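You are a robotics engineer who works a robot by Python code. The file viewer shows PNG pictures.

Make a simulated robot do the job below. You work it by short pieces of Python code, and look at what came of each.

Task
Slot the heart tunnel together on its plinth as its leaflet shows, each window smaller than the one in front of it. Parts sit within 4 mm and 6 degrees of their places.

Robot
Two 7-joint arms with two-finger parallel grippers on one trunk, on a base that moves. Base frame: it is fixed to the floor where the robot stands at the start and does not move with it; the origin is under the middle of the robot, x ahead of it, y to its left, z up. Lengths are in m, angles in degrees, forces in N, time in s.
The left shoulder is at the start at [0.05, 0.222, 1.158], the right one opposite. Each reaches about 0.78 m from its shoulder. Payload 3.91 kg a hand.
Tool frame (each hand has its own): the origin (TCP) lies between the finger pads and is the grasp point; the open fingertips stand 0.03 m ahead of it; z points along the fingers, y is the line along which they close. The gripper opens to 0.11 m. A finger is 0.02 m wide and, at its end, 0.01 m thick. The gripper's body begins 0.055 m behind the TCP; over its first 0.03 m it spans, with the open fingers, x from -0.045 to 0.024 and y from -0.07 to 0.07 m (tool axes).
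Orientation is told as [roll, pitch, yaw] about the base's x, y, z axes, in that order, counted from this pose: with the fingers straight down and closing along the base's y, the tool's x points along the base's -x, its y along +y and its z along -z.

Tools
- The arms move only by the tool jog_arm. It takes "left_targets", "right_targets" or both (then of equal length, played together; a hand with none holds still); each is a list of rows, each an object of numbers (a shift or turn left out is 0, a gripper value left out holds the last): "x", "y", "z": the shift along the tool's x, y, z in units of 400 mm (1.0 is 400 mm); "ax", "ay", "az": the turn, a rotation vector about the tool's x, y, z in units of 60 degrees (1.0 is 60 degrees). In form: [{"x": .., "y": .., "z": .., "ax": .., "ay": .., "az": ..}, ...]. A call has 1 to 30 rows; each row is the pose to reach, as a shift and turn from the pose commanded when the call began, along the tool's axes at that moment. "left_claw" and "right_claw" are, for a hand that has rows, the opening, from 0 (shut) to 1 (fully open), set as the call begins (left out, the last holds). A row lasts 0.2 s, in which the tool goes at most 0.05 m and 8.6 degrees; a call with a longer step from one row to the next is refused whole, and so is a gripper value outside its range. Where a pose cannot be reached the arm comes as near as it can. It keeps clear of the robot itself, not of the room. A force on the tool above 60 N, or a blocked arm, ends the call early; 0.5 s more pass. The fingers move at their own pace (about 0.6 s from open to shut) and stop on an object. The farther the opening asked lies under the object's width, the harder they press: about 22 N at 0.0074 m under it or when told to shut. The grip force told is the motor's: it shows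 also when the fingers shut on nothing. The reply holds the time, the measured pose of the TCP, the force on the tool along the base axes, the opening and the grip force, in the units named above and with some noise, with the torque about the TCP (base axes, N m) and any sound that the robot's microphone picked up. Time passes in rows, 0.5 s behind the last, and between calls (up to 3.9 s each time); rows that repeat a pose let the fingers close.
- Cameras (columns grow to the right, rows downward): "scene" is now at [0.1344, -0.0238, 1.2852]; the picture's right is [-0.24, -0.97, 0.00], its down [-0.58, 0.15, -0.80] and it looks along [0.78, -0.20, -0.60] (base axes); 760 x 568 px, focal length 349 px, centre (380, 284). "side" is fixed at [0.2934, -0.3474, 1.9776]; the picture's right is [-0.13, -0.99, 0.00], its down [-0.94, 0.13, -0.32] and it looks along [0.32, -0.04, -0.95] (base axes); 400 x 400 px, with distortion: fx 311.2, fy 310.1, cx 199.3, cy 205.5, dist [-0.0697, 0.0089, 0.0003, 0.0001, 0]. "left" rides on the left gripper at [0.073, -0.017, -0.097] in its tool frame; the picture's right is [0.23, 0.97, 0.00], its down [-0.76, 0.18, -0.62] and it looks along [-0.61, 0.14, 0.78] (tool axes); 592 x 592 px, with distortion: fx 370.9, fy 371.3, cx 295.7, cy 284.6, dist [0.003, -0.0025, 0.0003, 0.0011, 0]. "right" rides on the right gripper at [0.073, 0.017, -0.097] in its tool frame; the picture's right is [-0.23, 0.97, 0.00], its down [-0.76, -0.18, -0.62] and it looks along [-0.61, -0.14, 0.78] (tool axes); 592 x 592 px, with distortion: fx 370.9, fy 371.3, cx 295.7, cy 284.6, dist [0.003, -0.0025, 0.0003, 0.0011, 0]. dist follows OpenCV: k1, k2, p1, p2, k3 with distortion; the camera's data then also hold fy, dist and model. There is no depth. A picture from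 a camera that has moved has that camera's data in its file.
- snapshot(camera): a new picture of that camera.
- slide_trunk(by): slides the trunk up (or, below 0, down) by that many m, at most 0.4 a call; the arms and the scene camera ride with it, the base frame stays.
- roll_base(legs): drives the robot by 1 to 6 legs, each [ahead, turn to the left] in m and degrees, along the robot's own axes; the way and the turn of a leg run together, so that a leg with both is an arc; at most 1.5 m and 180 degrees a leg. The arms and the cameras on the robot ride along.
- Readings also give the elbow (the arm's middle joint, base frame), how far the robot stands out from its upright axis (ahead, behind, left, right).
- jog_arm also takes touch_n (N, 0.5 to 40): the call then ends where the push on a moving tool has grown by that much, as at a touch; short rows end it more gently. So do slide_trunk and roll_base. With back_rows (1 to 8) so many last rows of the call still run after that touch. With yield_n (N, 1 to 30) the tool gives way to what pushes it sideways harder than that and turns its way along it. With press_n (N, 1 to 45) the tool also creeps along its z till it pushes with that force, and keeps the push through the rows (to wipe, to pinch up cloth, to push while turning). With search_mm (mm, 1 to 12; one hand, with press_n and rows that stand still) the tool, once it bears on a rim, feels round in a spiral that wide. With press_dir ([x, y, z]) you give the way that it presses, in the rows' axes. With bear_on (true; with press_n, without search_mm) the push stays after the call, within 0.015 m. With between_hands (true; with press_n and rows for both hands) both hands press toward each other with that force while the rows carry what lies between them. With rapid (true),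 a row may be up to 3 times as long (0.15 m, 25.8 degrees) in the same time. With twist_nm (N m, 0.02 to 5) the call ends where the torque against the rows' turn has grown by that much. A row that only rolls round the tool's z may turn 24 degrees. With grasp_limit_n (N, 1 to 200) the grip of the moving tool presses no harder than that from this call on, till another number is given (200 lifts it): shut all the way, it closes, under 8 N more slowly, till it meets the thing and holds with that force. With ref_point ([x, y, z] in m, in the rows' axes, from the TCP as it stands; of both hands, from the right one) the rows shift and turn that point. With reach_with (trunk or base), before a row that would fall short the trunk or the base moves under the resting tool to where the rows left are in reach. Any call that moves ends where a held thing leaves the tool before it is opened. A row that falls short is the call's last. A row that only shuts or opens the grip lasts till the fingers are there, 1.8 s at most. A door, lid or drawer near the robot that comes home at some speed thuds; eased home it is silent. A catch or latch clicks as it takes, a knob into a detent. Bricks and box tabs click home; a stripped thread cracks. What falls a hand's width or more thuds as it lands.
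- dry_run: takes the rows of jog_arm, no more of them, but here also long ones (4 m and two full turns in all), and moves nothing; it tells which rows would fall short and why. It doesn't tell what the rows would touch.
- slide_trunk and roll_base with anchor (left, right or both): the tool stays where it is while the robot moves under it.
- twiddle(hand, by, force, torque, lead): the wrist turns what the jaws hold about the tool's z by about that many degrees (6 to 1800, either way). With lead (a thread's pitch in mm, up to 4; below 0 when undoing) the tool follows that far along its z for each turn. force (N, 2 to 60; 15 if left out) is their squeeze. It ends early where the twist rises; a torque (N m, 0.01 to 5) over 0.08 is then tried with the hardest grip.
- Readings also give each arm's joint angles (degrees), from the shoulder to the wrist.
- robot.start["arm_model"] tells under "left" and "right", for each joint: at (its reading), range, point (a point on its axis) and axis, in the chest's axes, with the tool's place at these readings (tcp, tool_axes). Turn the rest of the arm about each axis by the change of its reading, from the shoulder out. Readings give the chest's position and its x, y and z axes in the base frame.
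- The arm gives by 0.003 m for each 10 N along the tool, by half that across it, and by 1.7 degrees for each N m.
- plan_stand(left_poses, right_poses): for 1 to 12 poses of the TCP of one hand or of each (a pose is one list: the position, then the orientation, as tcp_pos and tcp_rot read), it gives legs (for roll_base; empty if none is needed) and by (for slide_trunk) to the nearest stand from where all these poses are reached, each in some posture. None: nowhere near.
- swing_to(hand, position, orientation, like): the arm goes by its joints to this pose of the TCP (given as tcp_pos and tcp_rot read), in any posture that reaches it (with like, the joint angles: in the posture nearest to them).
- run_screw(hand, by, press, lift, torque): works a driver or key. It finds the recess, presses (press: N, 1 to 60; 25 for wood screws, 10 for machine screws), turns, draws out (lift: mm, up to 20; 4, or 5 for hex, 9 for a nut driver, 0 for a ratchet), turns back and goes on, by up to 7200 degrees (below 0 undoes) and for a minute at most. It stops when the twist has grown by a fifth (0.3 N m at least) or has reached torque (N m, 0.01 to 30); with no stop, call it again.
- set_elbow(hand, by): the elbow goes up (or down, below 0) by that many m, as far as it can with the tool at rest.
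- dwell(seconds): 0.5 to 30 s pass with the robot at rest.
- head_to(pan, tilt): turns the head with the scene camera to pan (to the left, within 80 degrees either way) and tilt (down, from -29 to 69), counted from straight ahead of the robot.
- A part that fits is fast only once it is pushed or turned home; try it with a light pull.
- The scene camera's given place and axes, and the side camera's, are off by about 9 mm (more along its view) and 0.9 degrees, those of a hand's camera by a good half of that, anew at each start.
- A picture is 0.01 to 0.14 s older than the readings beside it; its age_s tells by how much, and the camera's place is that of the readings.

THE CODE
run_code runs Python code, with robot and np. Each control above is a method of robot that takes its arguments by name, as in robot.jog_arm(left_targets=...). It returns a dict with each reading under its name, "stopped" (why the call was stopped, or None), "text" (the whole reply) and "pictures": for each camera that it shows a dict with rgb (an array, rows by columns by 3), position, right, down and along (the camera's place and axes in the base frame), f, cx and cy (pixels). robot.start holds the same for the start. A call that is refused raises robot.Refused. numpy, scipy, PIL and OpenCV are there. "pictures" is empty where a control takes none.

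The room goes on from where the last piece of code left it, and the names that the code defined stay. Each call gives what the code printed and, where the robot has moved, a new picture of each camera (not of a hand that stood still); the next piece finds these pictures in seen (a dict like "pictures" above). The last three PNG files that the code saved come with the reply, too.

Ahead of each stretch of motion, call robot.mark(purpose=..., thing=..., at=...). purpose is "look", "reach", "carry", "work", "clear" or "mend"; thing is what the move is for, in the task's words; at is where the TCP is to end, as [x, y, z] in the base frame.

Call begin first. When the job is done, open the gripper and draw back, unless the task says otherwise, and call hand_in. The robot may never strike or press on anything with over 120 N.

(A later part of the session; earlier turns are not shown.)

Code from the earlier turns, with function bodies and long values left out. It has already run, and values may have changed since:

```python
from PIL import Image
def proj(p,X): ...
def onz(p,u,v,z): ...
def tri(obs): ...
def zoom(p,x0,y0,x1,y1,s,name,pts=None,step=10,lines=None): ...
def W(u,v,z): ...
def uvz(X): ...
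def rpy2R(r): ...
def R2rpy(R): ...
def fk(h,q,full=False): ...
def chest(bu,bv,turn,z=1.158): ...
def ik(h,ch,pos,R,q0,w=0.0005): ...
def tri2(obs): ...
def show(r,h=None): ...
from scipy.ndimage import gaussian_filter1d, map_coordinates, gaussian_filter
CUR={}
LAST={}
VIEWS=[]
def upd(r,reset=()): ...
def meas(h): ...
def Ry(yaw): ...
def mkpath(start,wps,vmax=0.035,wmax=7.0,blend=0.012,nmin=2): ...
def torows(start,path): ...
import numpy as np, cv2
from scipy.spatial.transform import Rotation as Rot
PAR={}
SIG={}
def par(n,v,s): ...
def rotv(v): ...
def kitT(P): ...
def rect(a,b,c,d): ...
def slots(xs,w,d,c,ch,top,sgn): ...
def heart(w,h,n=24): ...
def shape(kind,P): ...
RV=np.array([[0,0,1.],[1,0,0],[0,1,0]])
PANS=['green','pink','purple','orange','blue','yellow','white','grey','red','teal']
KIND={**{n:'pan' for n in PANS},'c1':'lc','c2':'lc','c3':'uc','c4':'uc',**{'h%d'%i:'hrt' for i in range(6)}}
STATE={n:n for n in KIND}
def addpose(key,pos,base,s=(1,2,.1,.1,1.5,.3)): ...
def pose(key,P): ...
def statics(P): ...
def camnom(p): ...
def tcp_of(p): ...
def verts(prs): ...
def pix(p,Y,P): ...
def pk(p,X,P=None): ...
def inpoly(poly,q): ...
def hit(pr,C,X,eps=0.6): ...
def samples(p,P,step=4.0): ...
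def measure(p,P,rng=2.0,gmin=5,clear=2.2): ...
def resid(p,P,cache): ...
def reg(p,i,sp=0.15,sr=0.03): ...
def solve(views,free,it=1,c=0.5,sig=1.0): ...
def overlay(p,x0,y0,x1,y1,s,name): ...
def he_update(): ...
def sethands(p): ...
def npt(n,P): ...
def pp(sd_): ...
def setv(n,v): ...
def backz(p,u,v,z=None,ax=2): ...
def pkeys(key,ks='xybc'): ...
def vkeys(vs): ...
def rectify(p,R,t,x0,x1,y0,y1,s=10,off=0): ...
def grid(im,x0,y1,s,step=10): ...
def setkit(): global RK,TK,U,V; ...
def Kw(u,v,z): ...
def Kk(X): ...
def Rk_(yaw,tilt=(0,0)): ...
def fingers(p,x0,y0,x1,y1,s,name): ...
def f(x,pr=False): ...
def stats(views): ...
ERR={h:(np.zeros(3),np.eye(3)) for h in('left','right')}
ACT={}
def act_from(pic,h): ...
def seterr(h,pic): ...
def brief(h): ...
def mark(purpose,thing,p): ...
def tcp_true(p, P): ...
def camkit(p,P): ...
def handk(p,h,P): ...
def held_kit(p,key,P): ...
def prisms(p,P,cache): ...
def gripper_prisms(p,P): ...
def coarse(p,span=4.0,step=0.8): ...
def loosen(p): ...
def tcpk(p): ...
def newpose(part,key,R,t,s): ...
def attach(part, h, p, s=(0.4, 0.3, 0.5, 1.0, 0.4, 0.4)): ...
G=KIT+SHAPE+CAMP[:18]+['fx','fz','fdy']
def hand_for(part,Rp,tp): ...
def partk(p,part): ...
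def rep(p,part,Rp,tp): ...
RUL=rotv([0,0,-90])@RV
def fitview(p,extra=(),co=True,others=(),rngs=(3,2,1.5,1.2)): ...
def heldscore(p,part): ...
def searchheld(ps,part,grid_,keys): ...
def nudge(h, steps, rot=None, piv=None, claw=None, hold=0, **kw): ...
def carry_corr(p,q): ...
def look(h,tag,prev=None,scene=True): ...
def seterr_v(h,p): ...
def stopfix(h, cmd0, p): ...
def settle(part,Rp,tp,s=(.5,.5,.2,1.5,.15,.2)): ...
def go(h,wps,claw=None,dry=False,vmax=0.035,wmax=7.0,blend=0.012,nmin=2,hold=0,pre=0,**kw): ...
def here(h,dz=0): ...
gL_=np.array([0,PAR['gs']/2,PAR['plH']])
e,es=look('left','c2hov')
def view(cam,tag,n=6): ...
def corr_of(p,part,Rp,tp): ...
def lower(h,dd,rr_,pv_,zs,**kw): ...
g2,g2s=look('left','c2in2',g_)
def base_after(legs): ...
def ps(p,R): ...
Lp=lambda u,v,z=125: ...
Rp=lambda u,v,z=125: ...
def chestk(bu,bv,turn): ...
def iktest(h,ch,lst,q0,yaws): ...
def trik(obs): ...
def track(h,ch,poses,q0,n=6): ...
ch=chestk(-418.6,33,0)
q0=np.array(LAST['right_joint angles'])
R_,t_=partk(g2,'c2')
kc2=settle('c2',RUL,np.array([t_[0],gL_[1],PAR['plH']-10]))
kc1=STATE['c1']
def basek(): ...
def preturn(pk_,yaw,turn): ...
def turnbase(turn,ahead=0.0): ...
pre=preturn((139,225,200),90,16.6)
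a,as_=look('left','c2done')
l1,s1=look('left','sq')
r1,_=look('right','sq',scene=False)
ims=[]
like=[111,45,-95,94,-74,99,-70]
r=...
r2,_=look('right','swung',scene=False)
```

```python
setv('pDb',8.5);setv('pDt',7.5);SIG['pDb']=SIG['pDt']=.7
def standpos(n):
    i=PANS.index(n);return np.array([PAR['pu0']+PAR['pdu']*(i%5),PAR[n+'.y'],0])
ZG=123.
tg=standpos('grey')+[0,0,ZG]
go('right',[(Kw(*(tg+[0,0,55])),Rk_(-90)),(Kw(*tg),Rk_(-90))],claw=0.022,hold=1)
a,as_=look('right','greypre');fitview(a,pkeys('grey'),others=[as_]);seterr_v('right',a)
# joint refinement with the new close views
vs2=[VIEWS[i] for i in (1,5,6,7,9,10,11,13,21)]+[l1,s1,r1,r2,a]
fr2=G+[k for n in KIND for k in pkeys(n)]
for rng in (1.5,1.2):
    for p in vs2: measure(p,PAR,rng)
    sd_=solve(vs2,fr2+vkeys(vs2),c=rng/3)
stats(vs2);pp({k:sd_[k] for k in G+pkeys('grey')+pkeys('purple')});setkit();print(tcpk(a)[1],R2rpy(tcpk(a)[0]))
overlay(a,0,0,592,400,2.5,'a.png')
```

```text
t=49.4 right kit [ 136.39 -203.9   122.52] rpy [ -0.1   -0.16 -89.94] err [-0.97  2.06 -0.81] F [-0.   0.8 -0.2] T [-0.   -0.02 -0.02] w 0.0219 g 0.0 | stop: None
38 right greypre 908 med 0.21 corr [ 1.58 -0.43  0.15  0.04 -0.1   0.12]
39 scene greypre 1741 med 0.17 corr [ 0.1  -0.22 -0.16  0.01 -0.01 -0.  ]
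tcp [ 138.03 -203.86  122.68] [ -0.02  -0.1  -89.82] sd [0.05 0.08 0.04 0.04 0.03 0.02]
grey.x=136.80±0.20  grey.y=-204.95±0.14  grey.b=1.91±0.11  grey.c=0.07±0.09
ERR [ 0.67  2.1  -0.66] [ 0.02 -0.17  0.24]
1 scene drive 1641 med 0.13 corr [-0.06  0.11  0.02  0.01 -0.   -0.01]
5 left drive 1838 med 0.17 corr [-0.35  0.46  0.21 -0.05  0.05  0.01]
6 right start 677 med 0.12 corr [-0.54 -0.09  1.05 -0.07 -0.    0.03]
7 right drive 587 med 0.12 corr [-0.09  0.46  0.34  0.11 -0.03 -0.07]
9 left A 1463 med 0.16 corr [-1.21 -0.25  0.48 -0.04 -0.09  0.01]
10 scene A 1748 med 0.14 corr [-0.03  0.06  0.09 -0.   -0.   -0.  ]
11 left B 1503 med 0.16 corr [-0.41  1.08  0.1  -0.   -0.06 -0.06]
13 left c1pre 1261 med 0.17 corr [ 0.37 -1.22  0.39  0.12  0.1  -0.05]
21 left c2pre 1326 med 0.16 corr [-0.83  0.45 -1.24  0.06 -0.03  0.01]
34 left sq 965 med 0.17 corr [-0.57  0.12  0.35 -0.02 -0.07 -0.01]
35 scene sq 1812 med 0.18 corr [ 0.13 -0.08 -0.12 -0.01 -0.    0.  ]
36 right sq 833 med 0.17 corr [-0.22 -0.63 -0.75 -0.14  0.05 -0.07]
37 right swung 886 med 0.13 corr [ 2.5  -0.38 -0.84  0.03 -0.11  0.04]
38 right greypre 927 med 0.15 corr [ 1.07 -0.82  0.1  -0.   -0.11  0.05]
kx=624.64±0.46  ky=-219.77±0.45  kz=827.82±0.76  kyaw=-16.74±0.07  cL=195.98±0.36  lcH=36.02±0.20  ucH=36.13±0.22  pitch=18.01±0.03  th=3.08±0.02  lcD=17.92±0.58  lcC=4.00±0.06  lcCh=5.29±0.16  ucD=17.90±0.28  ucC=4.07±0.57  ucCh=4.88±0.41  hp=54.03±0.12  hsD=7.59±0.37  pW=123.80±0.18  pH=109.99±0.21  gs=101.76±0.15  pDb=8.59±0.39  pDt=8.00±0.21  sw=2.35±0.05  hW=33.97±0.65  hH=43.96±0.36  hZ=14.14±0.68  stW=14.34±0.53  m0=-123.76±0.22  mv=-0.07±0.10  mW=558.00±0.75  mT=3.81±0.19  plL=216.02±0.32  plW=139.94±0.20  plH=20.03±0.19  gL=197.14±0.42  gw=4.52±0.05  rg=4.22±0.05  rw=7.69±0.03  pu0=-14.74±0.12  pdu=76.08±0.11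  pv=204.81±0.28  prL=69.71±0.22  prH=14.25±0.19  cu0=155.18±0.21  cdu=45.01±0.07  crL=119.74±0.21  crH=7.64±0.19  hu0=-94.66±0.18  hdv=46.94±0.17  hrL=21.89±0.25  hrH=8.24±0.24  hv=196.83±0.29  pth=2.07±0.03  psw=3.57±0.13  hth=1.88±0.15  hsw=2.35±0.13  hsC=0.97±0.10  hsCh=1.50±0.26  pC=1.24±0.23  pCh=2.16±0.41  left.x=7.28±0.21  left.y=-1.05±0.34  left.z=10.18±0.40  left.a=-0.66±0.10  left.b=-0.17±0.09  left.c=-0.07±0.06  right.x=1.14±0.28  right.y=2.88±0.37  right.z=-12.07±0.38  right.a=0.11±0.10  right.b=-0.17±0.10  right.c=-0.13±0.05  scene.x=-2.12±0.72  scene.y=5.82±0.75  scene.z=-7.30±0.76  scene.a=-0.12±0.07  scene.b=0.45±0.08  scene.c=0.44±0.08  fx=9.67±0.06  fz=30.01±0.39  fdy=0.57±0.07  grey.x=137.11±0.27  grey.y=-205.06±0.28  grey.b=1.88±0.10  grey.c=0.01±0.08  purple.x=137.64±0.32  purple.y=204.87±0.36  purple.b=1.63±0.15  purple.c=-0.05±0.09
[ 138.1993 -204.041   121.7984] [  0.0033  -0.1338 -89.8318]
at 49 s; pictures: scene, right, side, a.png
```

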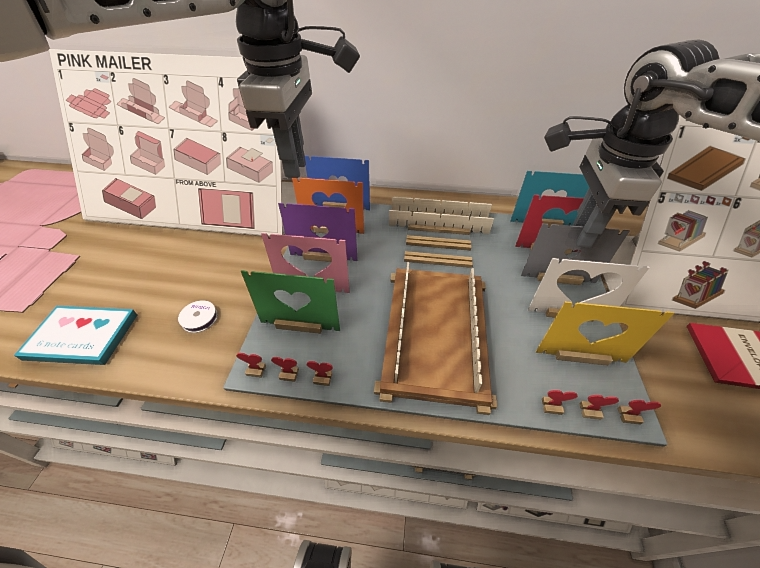

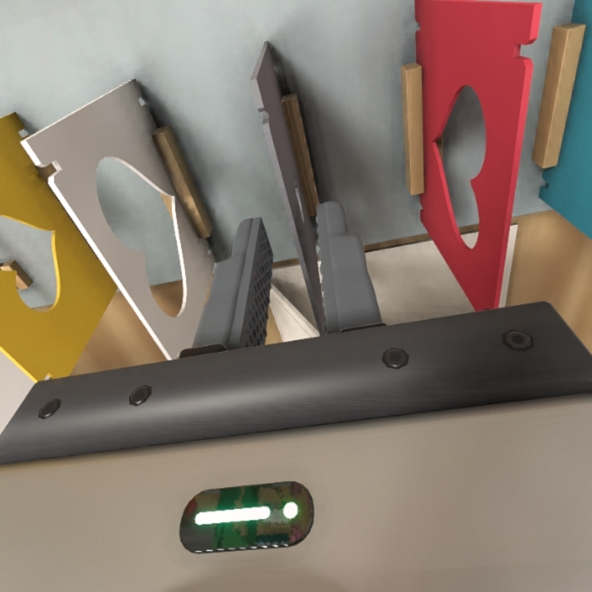

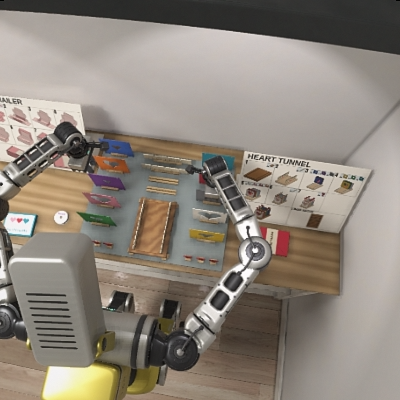

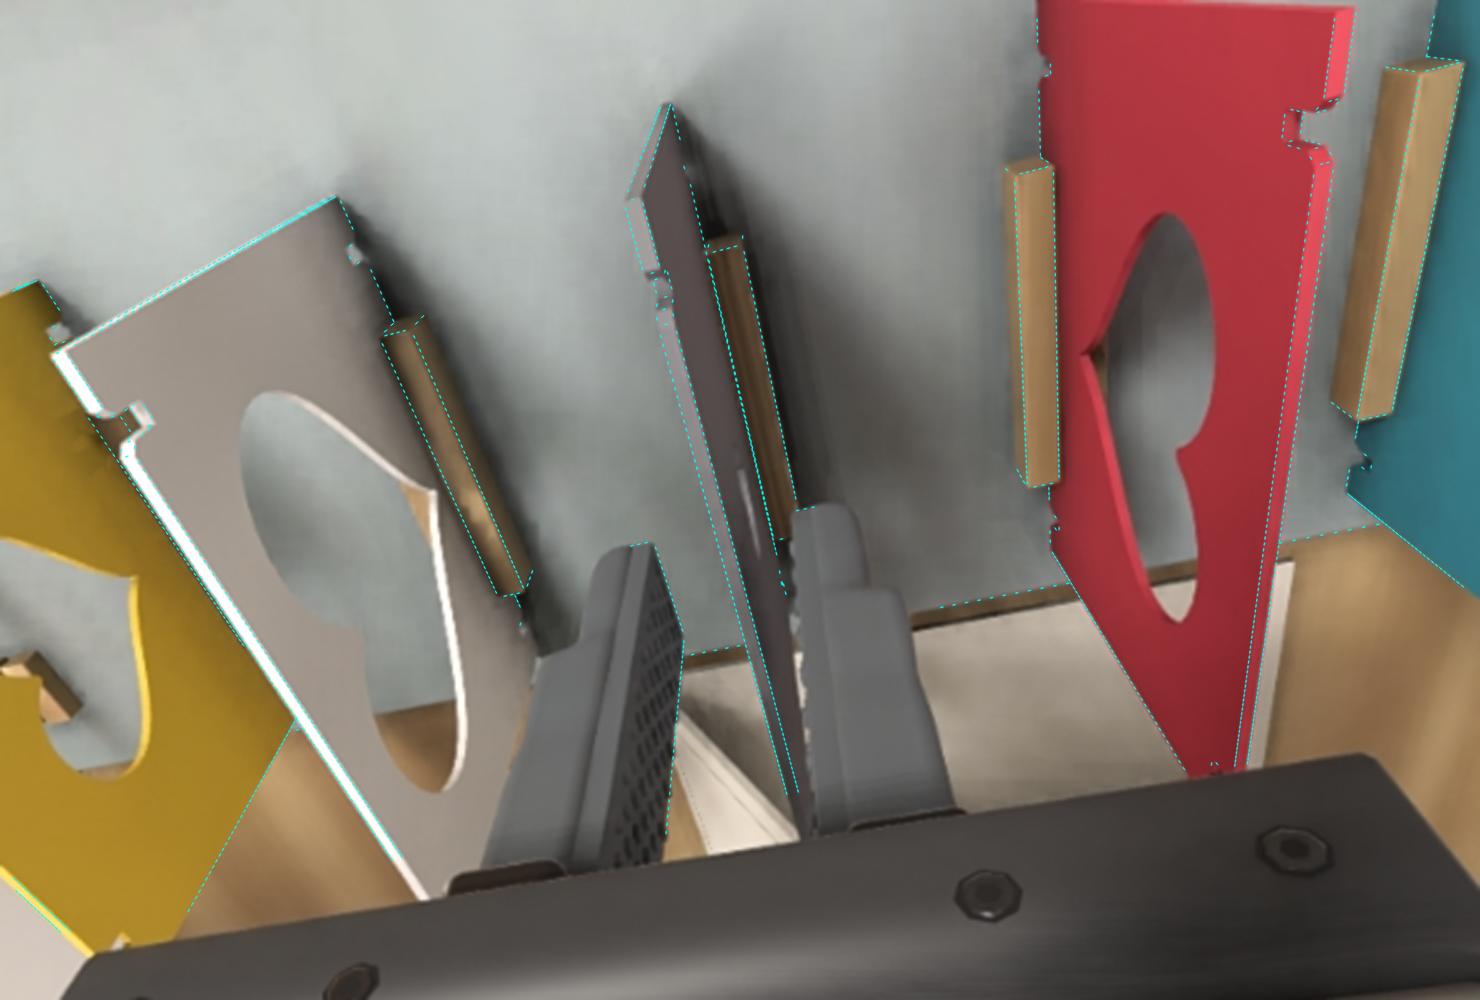

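```python
NAME={**{n:n+' panel' for n in PANS},'c3':'first upper comb','c4':'second upper comb',**{'h%d'%i:'heart' for i in range(6)}}
def grip(h,part,a,uv,s=(.3,.3,.4,1.,.3,.4)):
    R_,t_=tcpk(a);dd=np.array([uv[0]-t_[0],uv[1]-t_[1],0]);print('centre by',dd.round(2))
    nudge(h,[dd],hold=2,claw=0)
    a2,_=look(h,part+'grip',a,scene=False);del a2['state'][part];fitview(a2)
    key=attach(part,h,a2,s);a2['state'][part]=key;fitview(a2,pkeys(key,'xyzabc'),co=False);seterr_v(h,a2)
    return a2,key
def slot(i): return np.array([(PAR[kc1+'.x']+PAR[kc2+'.x'])/2+(5.5-i)*PAR['pitch'],0,PAR['plH']])
seterr_v('right',a)
a2,key=grip('right','grey',a,standpos('grey'))
overlay(a2,200,0,400,350,4,'a.png')
```

```text
ERR [ 0.29  1.57 -0.71] [-0.01 -0.2   0.16]
centre by [-0.77 -1.02  0.  ]
t=50.5 right kit [ 135.84 -204.19  122.32] rpy [  0.04  -0.21 -89.83] err [-1.3   2.44 -0.19] F [0.1 0.4 0.9] T [-0.05  0.02 -0.02] w 0.001 g 22.1 | stop: None
40 right greygrip 821 med 0.17 corr [ 1.16 -0.94  0.19  0.07 -0.01  0.01]
tcp [ 137.22 -204.75  122.5 ] [  0.03  -0.15 -89.82] sd [0.04 0.07 0.04 0.04 0.03 0.02]
40 right greygrip 911 med 0.16 corr [ 1.16 -0.94  0.19  0.07 -0.01  0.01]
tcp [ 137.22 -204.75  122.5 ] [  0.03  -0.15 -89.82] sd [0.04 0.07 0.04 0.04 0.03 0.02]
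grey_40@right.x=-0.30±0.22  grey_40@right.y=0.02±0.23  grey_40@right.z=122.49±0.39  grey_40@right.a=-0.09±0.12  grey_40@right.b=0.19±0.13  grey_40@right.c=0.12±0.17
ERR [ 0.08  1.88 -0.01] [-0.02 -0.23  0.17]
at 51 s; pictures: scene, right, side, a.png
```

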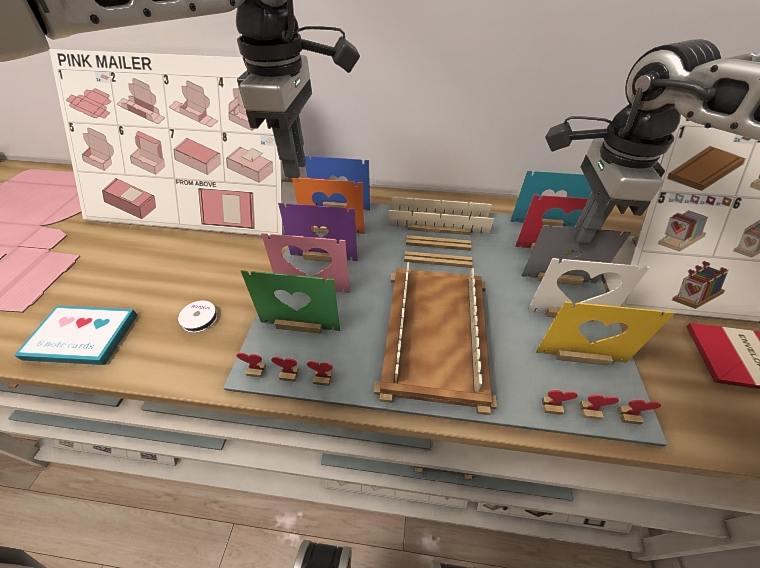

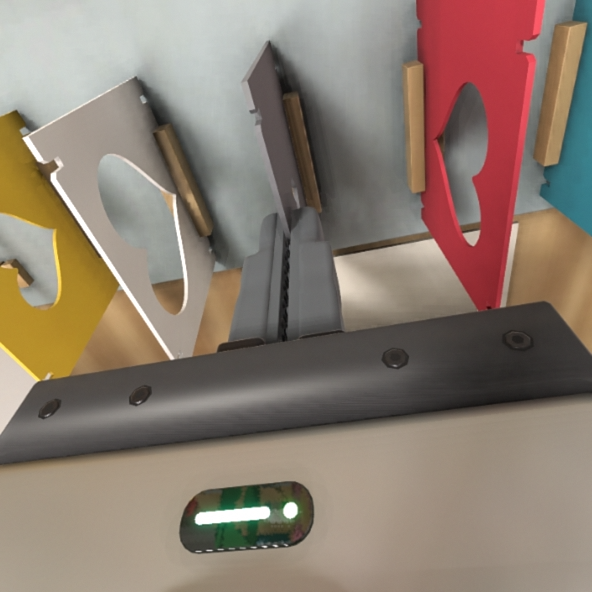

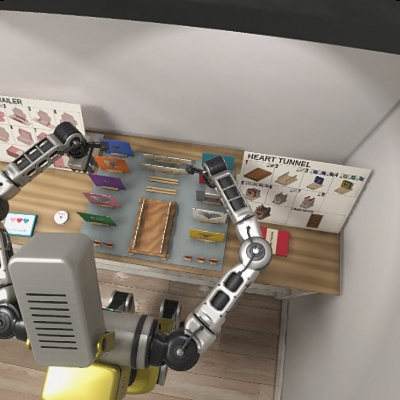

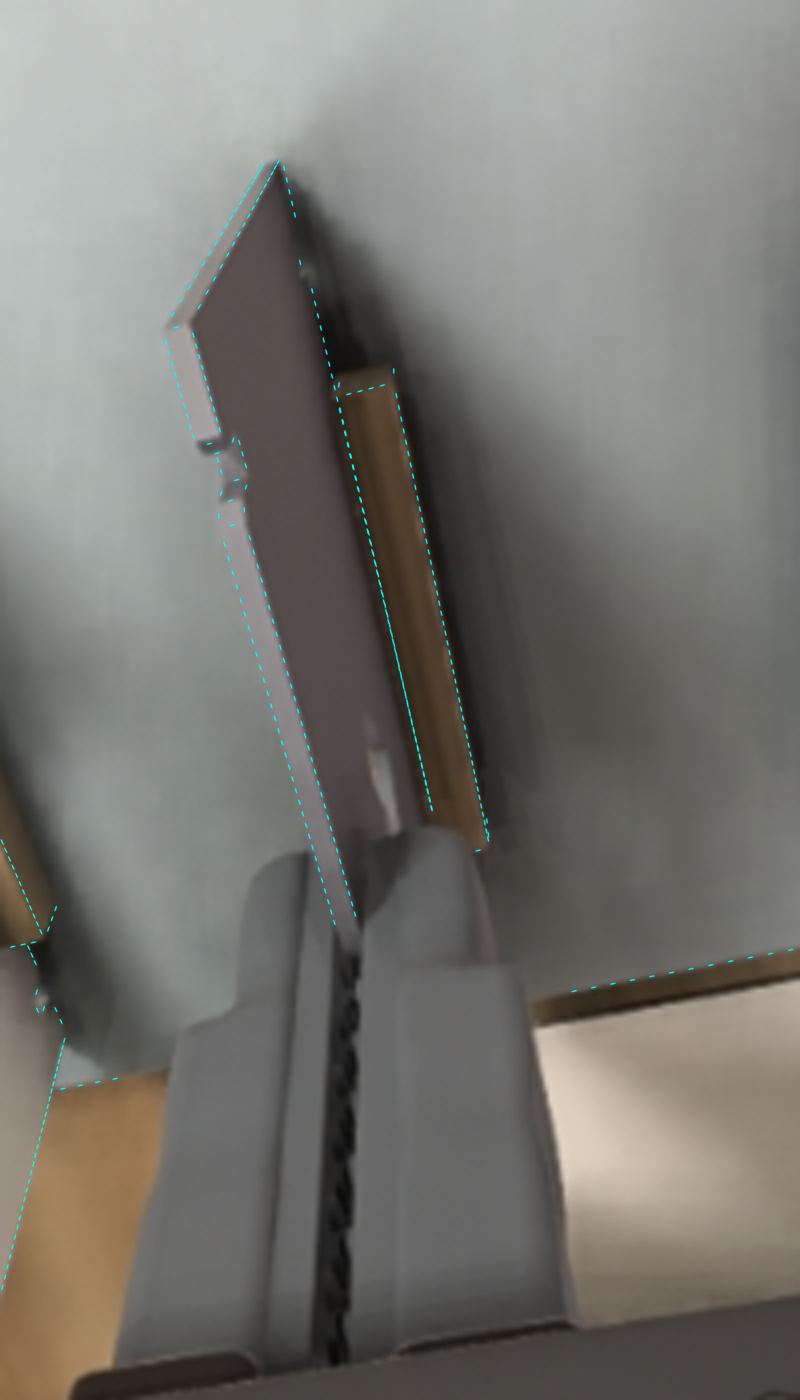

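```python
def mkpath(start,wps,vmax=0.035,wmax=7.0,blend=0.012,nmin=2,v0=0.008,v1=0.004):
    poses=[start]+list(wps); P=[];Q=[]
    for (p0,Ra),(p1,Rb) in zip(poses[:-1],poses[1:]):
        rv=Rot.from_matrix(Rb@Ra.T).as_rotvec()
        L=max(np.linalg.norm(p1-p0),np.degrees(np.linalg.norm(rv))*vmax/wmax); n=max(2,int(L/0.0005))
        for t in np.arange(n)/n:
            P.append(p0+(p1-p0)*t); Q.append(Rot.from_matrix(Rot.from_rotvec(rv*t).as_matrix()@Ra@start[1].T).as_rotvec())
    P.append(poses[-1][0]);Q.append(Rot.from_matrix(poses[-1][1]@start[1].T).as_rotvec())
    A=np.c_[np.array(P),np.array(Q)]
    if len(wps)>1 and blend>0:
        s=blend/0.0005;m=min(int(4*s),len(A)-1)
        E=np.r_[2*A[0]-A[m:0:-1],A,2*A[-1]-A[-2:-m-2:-1]]
        A=gaussian_filter1d(E,s,axis=0,mode='nearest')[m:m+len(A)]
        A[-1]=np.r_[P[-1],Q[-1]]
    d=np.maximum(np.linalg.norm(np.diff(A[:,:3],axis=0),axis=1),np.degrees(np.linalg.norm(np.diff(A[:,3:],axis=0),axis=1))*vmax/wmax)+1e-9
    s=np.r_[0,np.cumsum(d)];sm=(s[1:]+s[:-1])/2
    v=np.minimum(vmax,np.minimum(v0+0.6*sm,v1+0.8*(s[-1]-sm)));T=np.r_[0,np.cumsum(d/v)]
    n=max(nmin,int(np.ceil(T[-1])));t=np.arange(1,n+1)/n*T[-1]
    B=np.array([np.interp(t,T,A[:,j]) for j in range(6)]).T
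    return [(b[:3],Rot.from_rotvec(b[3:]).as_matrix()@start[1]) for b in B]
def plan(h,wps,hold=0,pre=0,**k):
    st=CUR[h];dp,dR=ERR[h];wps=[(p-dp,dR.T@R) for p,R in wps]
    path=[st]*pre+(mkpath(st,wps,**k) if wps else []);return path+[path[-1]]*hold
def run(paths,claws={},dry=False,**kw):
    n=max(len(p) for p in paths.values());a={}
    for h,path in paths.items():
        path=path+[path[-1]]*(n-len(path));a[h+'_targets']=torows(CUR[h],path)
    if dry: print(n,robot.dry_run(**a)['text']);return
    assert n<=30,n
    for h,c in claws.items():
        if c is not None: a[h+'_claw']=float(c/0.11)
    r=robot.jog_arm(**a,**kw);upd(r)
    for h,path in paths.items():
        CUR[h]=path[-1];pic=r['pictures'].get(h) or robot.snapshot(camera=h)['pictures'][h];ACT[h]=act_from(pic,h)
        if r['stopped'] or 'commanded pose is now' in r['text']: CUR[h]=(ACT[h][0]-ERR[h][0],ERR[h][1].T@ACT[h][1])
        brief(h)
    return r
def go(h,wps,claw=None,dry=False,touch_n=None,**k):
    return run({h:plan(h,wps,**k)},{h:claw},dry,**({'touch_n':touch_n} if touch_n else {}))
def hover_check(h,part,Rp,tp,tag,prev=None,scene=True,extra=()):
    e,es=look(h,tag,prev,scene);fitview(e,pkeys(STATE[part],'xyzabc')+list(extra),others=[es] if es else []);rep(e,part,Rp,tp);return e,es
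sl=slot(1);hov=hand_for('grey',RV,sl+[0,0,30])
mark('carry','grey panel',hand_for('grey',RV,sl)[0])
wp=[here('right',68),(hov[0]+[0,0,.025],hov[1]),hov]
go('right',wp,dry=True,v0=.0015,v1=.002)
go('right',wp,v0=.0015,v1=.002,blend=.008)
e,es=hover_check('right','grey',RV,sl,'greyhov');seterr_v('right',e)
overlay(e,100,0,500,350,4,'a.png');overlay(es,380,190,520,410,6,'b.png')
```

```text
15 every row is in reach
t=54.0 right kit [ 79.63   0.12 171.92] rpy [ -0.09  -0.19 -89.73] err [-1.49  0.98 -0.6 ] F [-0.1  0.3 -0.6] T [0.02 0.02 0.02] w 0.001 g 21.9 | stop: None
41 right greyhov 1429 med 0.20 corr [ 1.03 -0.49 -0.13  0.07 -0.03 -0.05]
42 scene greyhov 1571 med 0.18 corr [ 0.06  0.04 -0.09 -0.02 -0.01  0.01]
tcp [ 80.75  -0.06 171.79] [ -0.08  -0.11 -89.78] sd [0.14 0.15 0.09 0.06 0.04 0.02]
grey_40@right.x=-0.38±0.20  grey_40@right.y=-0.19±0.11  grey_40@right.z=122.45±0.33  grey_40@right.a=0.01±0.06  grey_40@right.b=0.15±0.12  grey_40@right.c=0.12±0.13
grey greyhov origin-target [-0.62 -0.67 29.32] rot [0.18 0.09 0.09]
ERR [-0.36  0.8  -0.73] [ 0.2  -0.24  0.26]
at 54 s; pictures: scene, right, side, a.png, b.png
```

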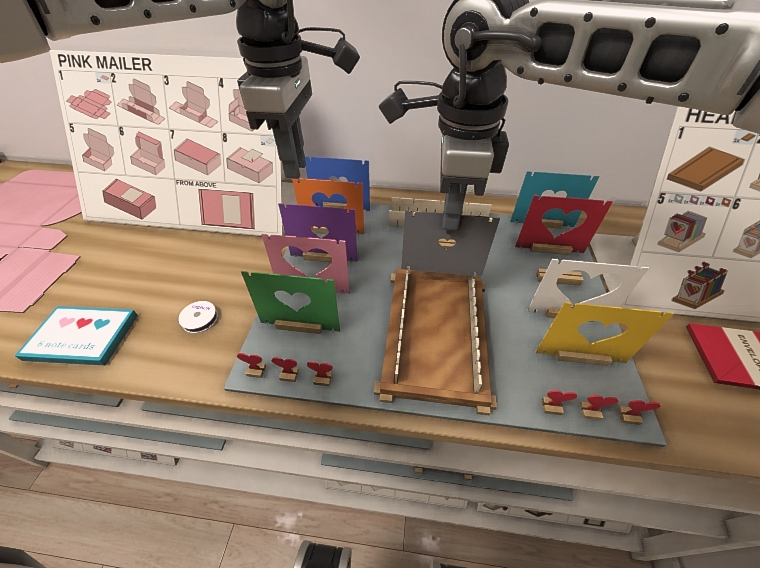

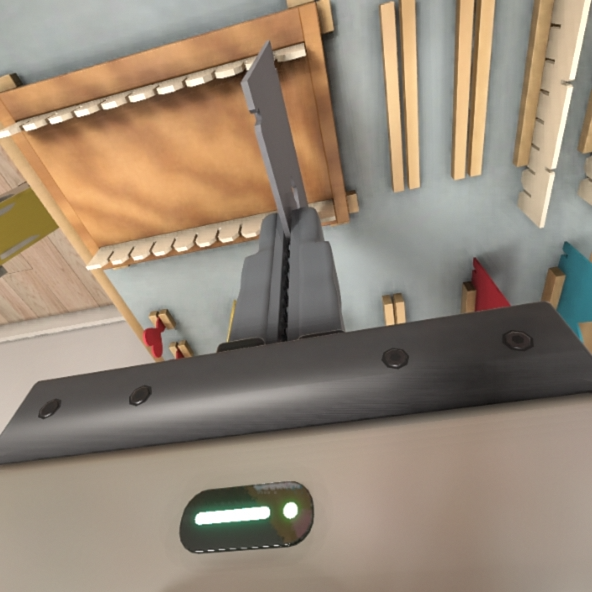

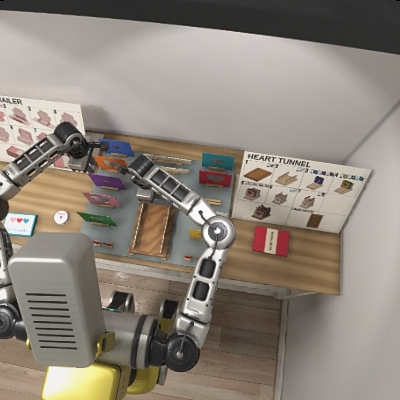

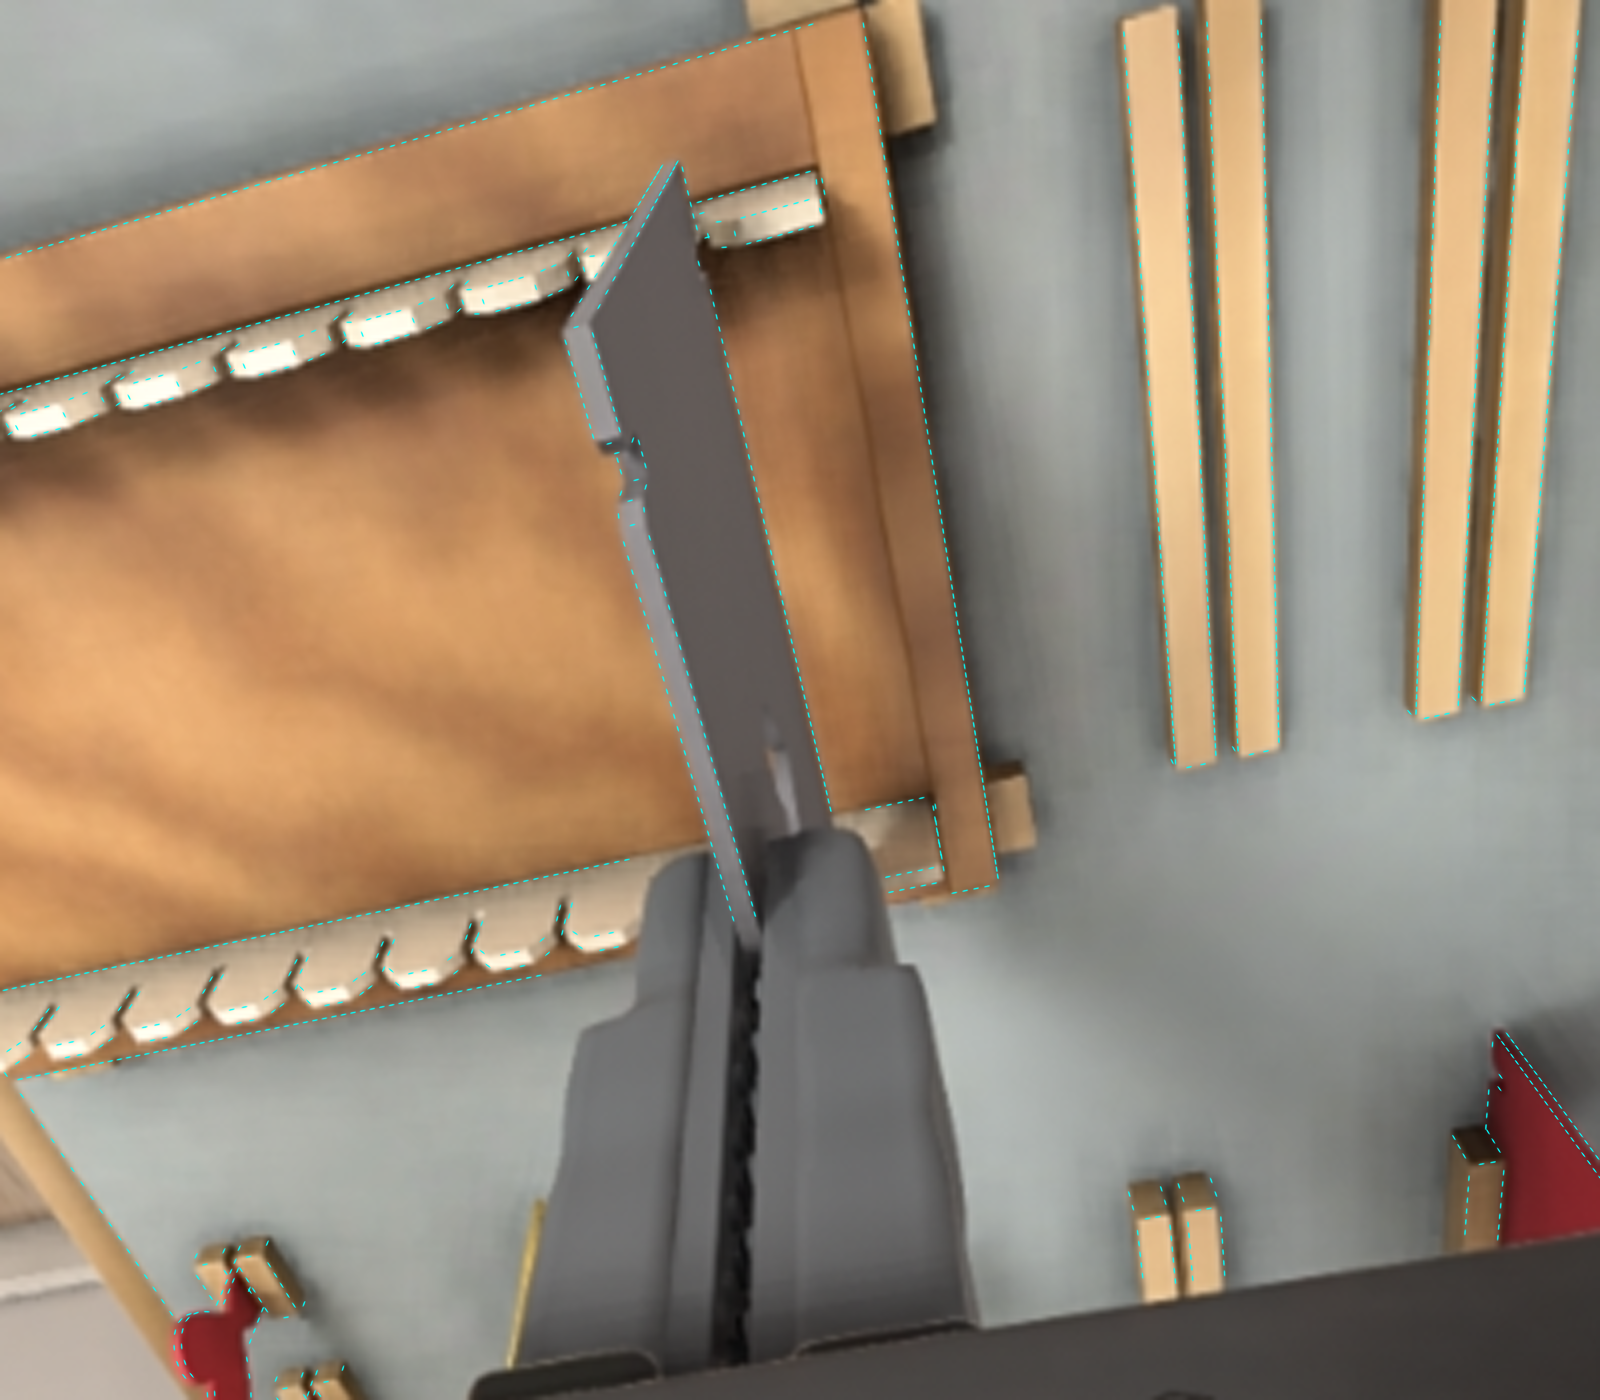

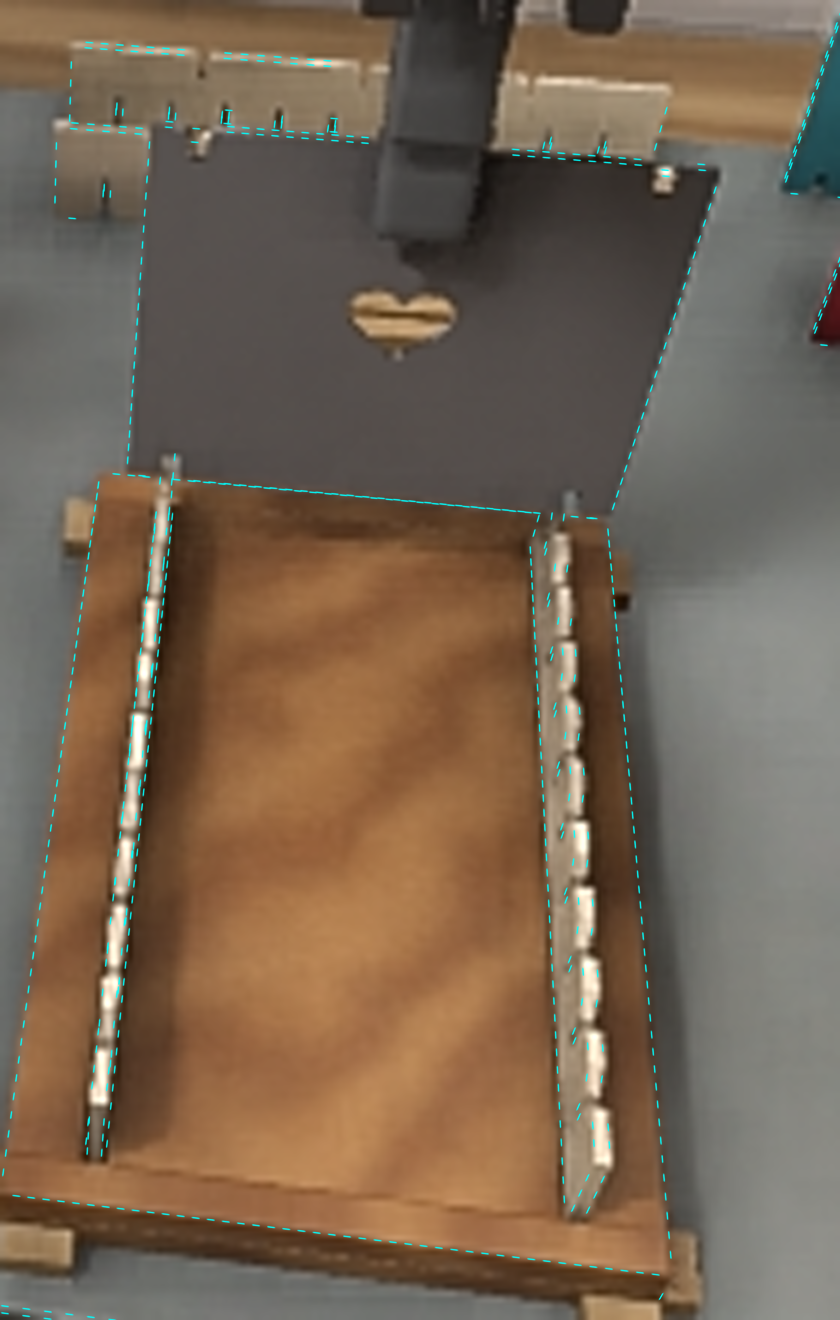

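```python
fitview(e,pkeys(key,'xyzabc')+pkeys(kc1,'xyzabc')+pkeys(kc2,'xyzabc'),others=[es],co=False);sl=slot(1);print(sl);rep(e,'grey',RV,sl)
def seat(h,part,e,Rp,tp,zs,gain=.85,tn=6,rg=(0,0,0),scene=True):
    dd,rr_,pv_=corr_of(e,part,Rp,tp)
    r,cmd=lower(h,dd*gain,rr_*np.array(rg),pv_,zs,touch_n=tn)
    g,gs=look(h,part+'in',e,scene);fitview(g,pkeys(STATE[part],'xyzabc'),others=[gs] if gs else []);rep(g,part,Rp,tp)
    if r['stopped']: stopfix(h,cmd,g)
    return g,gs
g_,gs_=seat('right','grey',e,RV,sl,(1.5,5,10,15,19,22,25,28,30,32))
overlay(g_,100,0,500,350,4,'a.png');overlay(gs_,380,190,520,330,8,'b.png')
```

```text
41 right greyhov 1430 med 0.18 corr [ 1.07 -0.38 -0.19  0.03 -0.02 -0.06]
42 scene greyhov 1563 med 0.18 corr [ 0.08  0.08 -0.1  -0.02 -0.01  0.01]
tcp [ 80.76   0.07 171.73] [ -0.08  -0.15 -89.79] sd [0.15 0.18 0.11 0.07 0.04 0.02]
grey_40@right.x=-0.38±0.20  grey_40@right.y=-0.19±0.11  grey_40@right.z=122.43±0.33  grey_40@right.a=0.02±0.06  grey_40@right.b=0.14±0.12  grey_40@right.c=0.12±0.13  c1_21.x=-0.16±0.24  c1_21.y=-50.83±0.40  c1_21.z=10.11±0.19  c1_21.a=-0.18±0.69  c1_21.b=-0.01±0.14  c1_21.c=0.05±0.11  c2_32.x=-0.06±0.18  c2_32.y=51.00±0.32  c2_32.z=10.09±0.19  c2_32.a=-0.16±0.56  c2_32.b=-0.01±0.14  c2_32.c=0.02±0.06
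[80.926  0.    20.027]
grey greyhov origin-target [-0.51 -0.64 29.27] rot [0.14 0.09 0.09]
t=56.8 right kit [ 81.41   0.54 142.25] rpy [  0.01  -0.23 -89.74] err [-0.36  0.8  -0.73] F [-0.1 -0.2  0.8] T [ 0.04 -0.04  0.01] w 0.001 g 22.0 | stop: stopped in row 10 (right hand): the force on the tool changed by as much as was asked; the commanded pose now lies on the row's line, as far along as the tool got
    ["stopped in row 10 (right hand): the force on the tool changed by as much as was asked; the commanded pose now lies on the row's line, as far along as the tool got"]
43 right greyin 1327 med 0.23 corr [-0.22  0.49  0.12 -0.01  0.08 -0.1 ]
44 scene greyin 1557 med 0.19 corr [ 0.1   0.26 -0.15 -0.03 -0.01  0.  ]
tcp [ 81.06   0.95 142.37] [ -0.07  -0.27 -89.84] sd [0.11 0.14 0.09 0.07 0.04 0.02]
grey_40@right.x=-0.42±0.20  grey_40@right.y=-0.34±0.12  grey_40@right.z=122.42±0.32  grey_40@right.a=0.09±0.07  grey_40@right.b=0.16±0.13  grey_40@right.c=0.14±0.14
grey greyin origin-target [-0.35 -0.04 -0.07] rot [0.03 0.16 0.02]
at 57 s; pictures: scene, right, side, a.png, b.png
```

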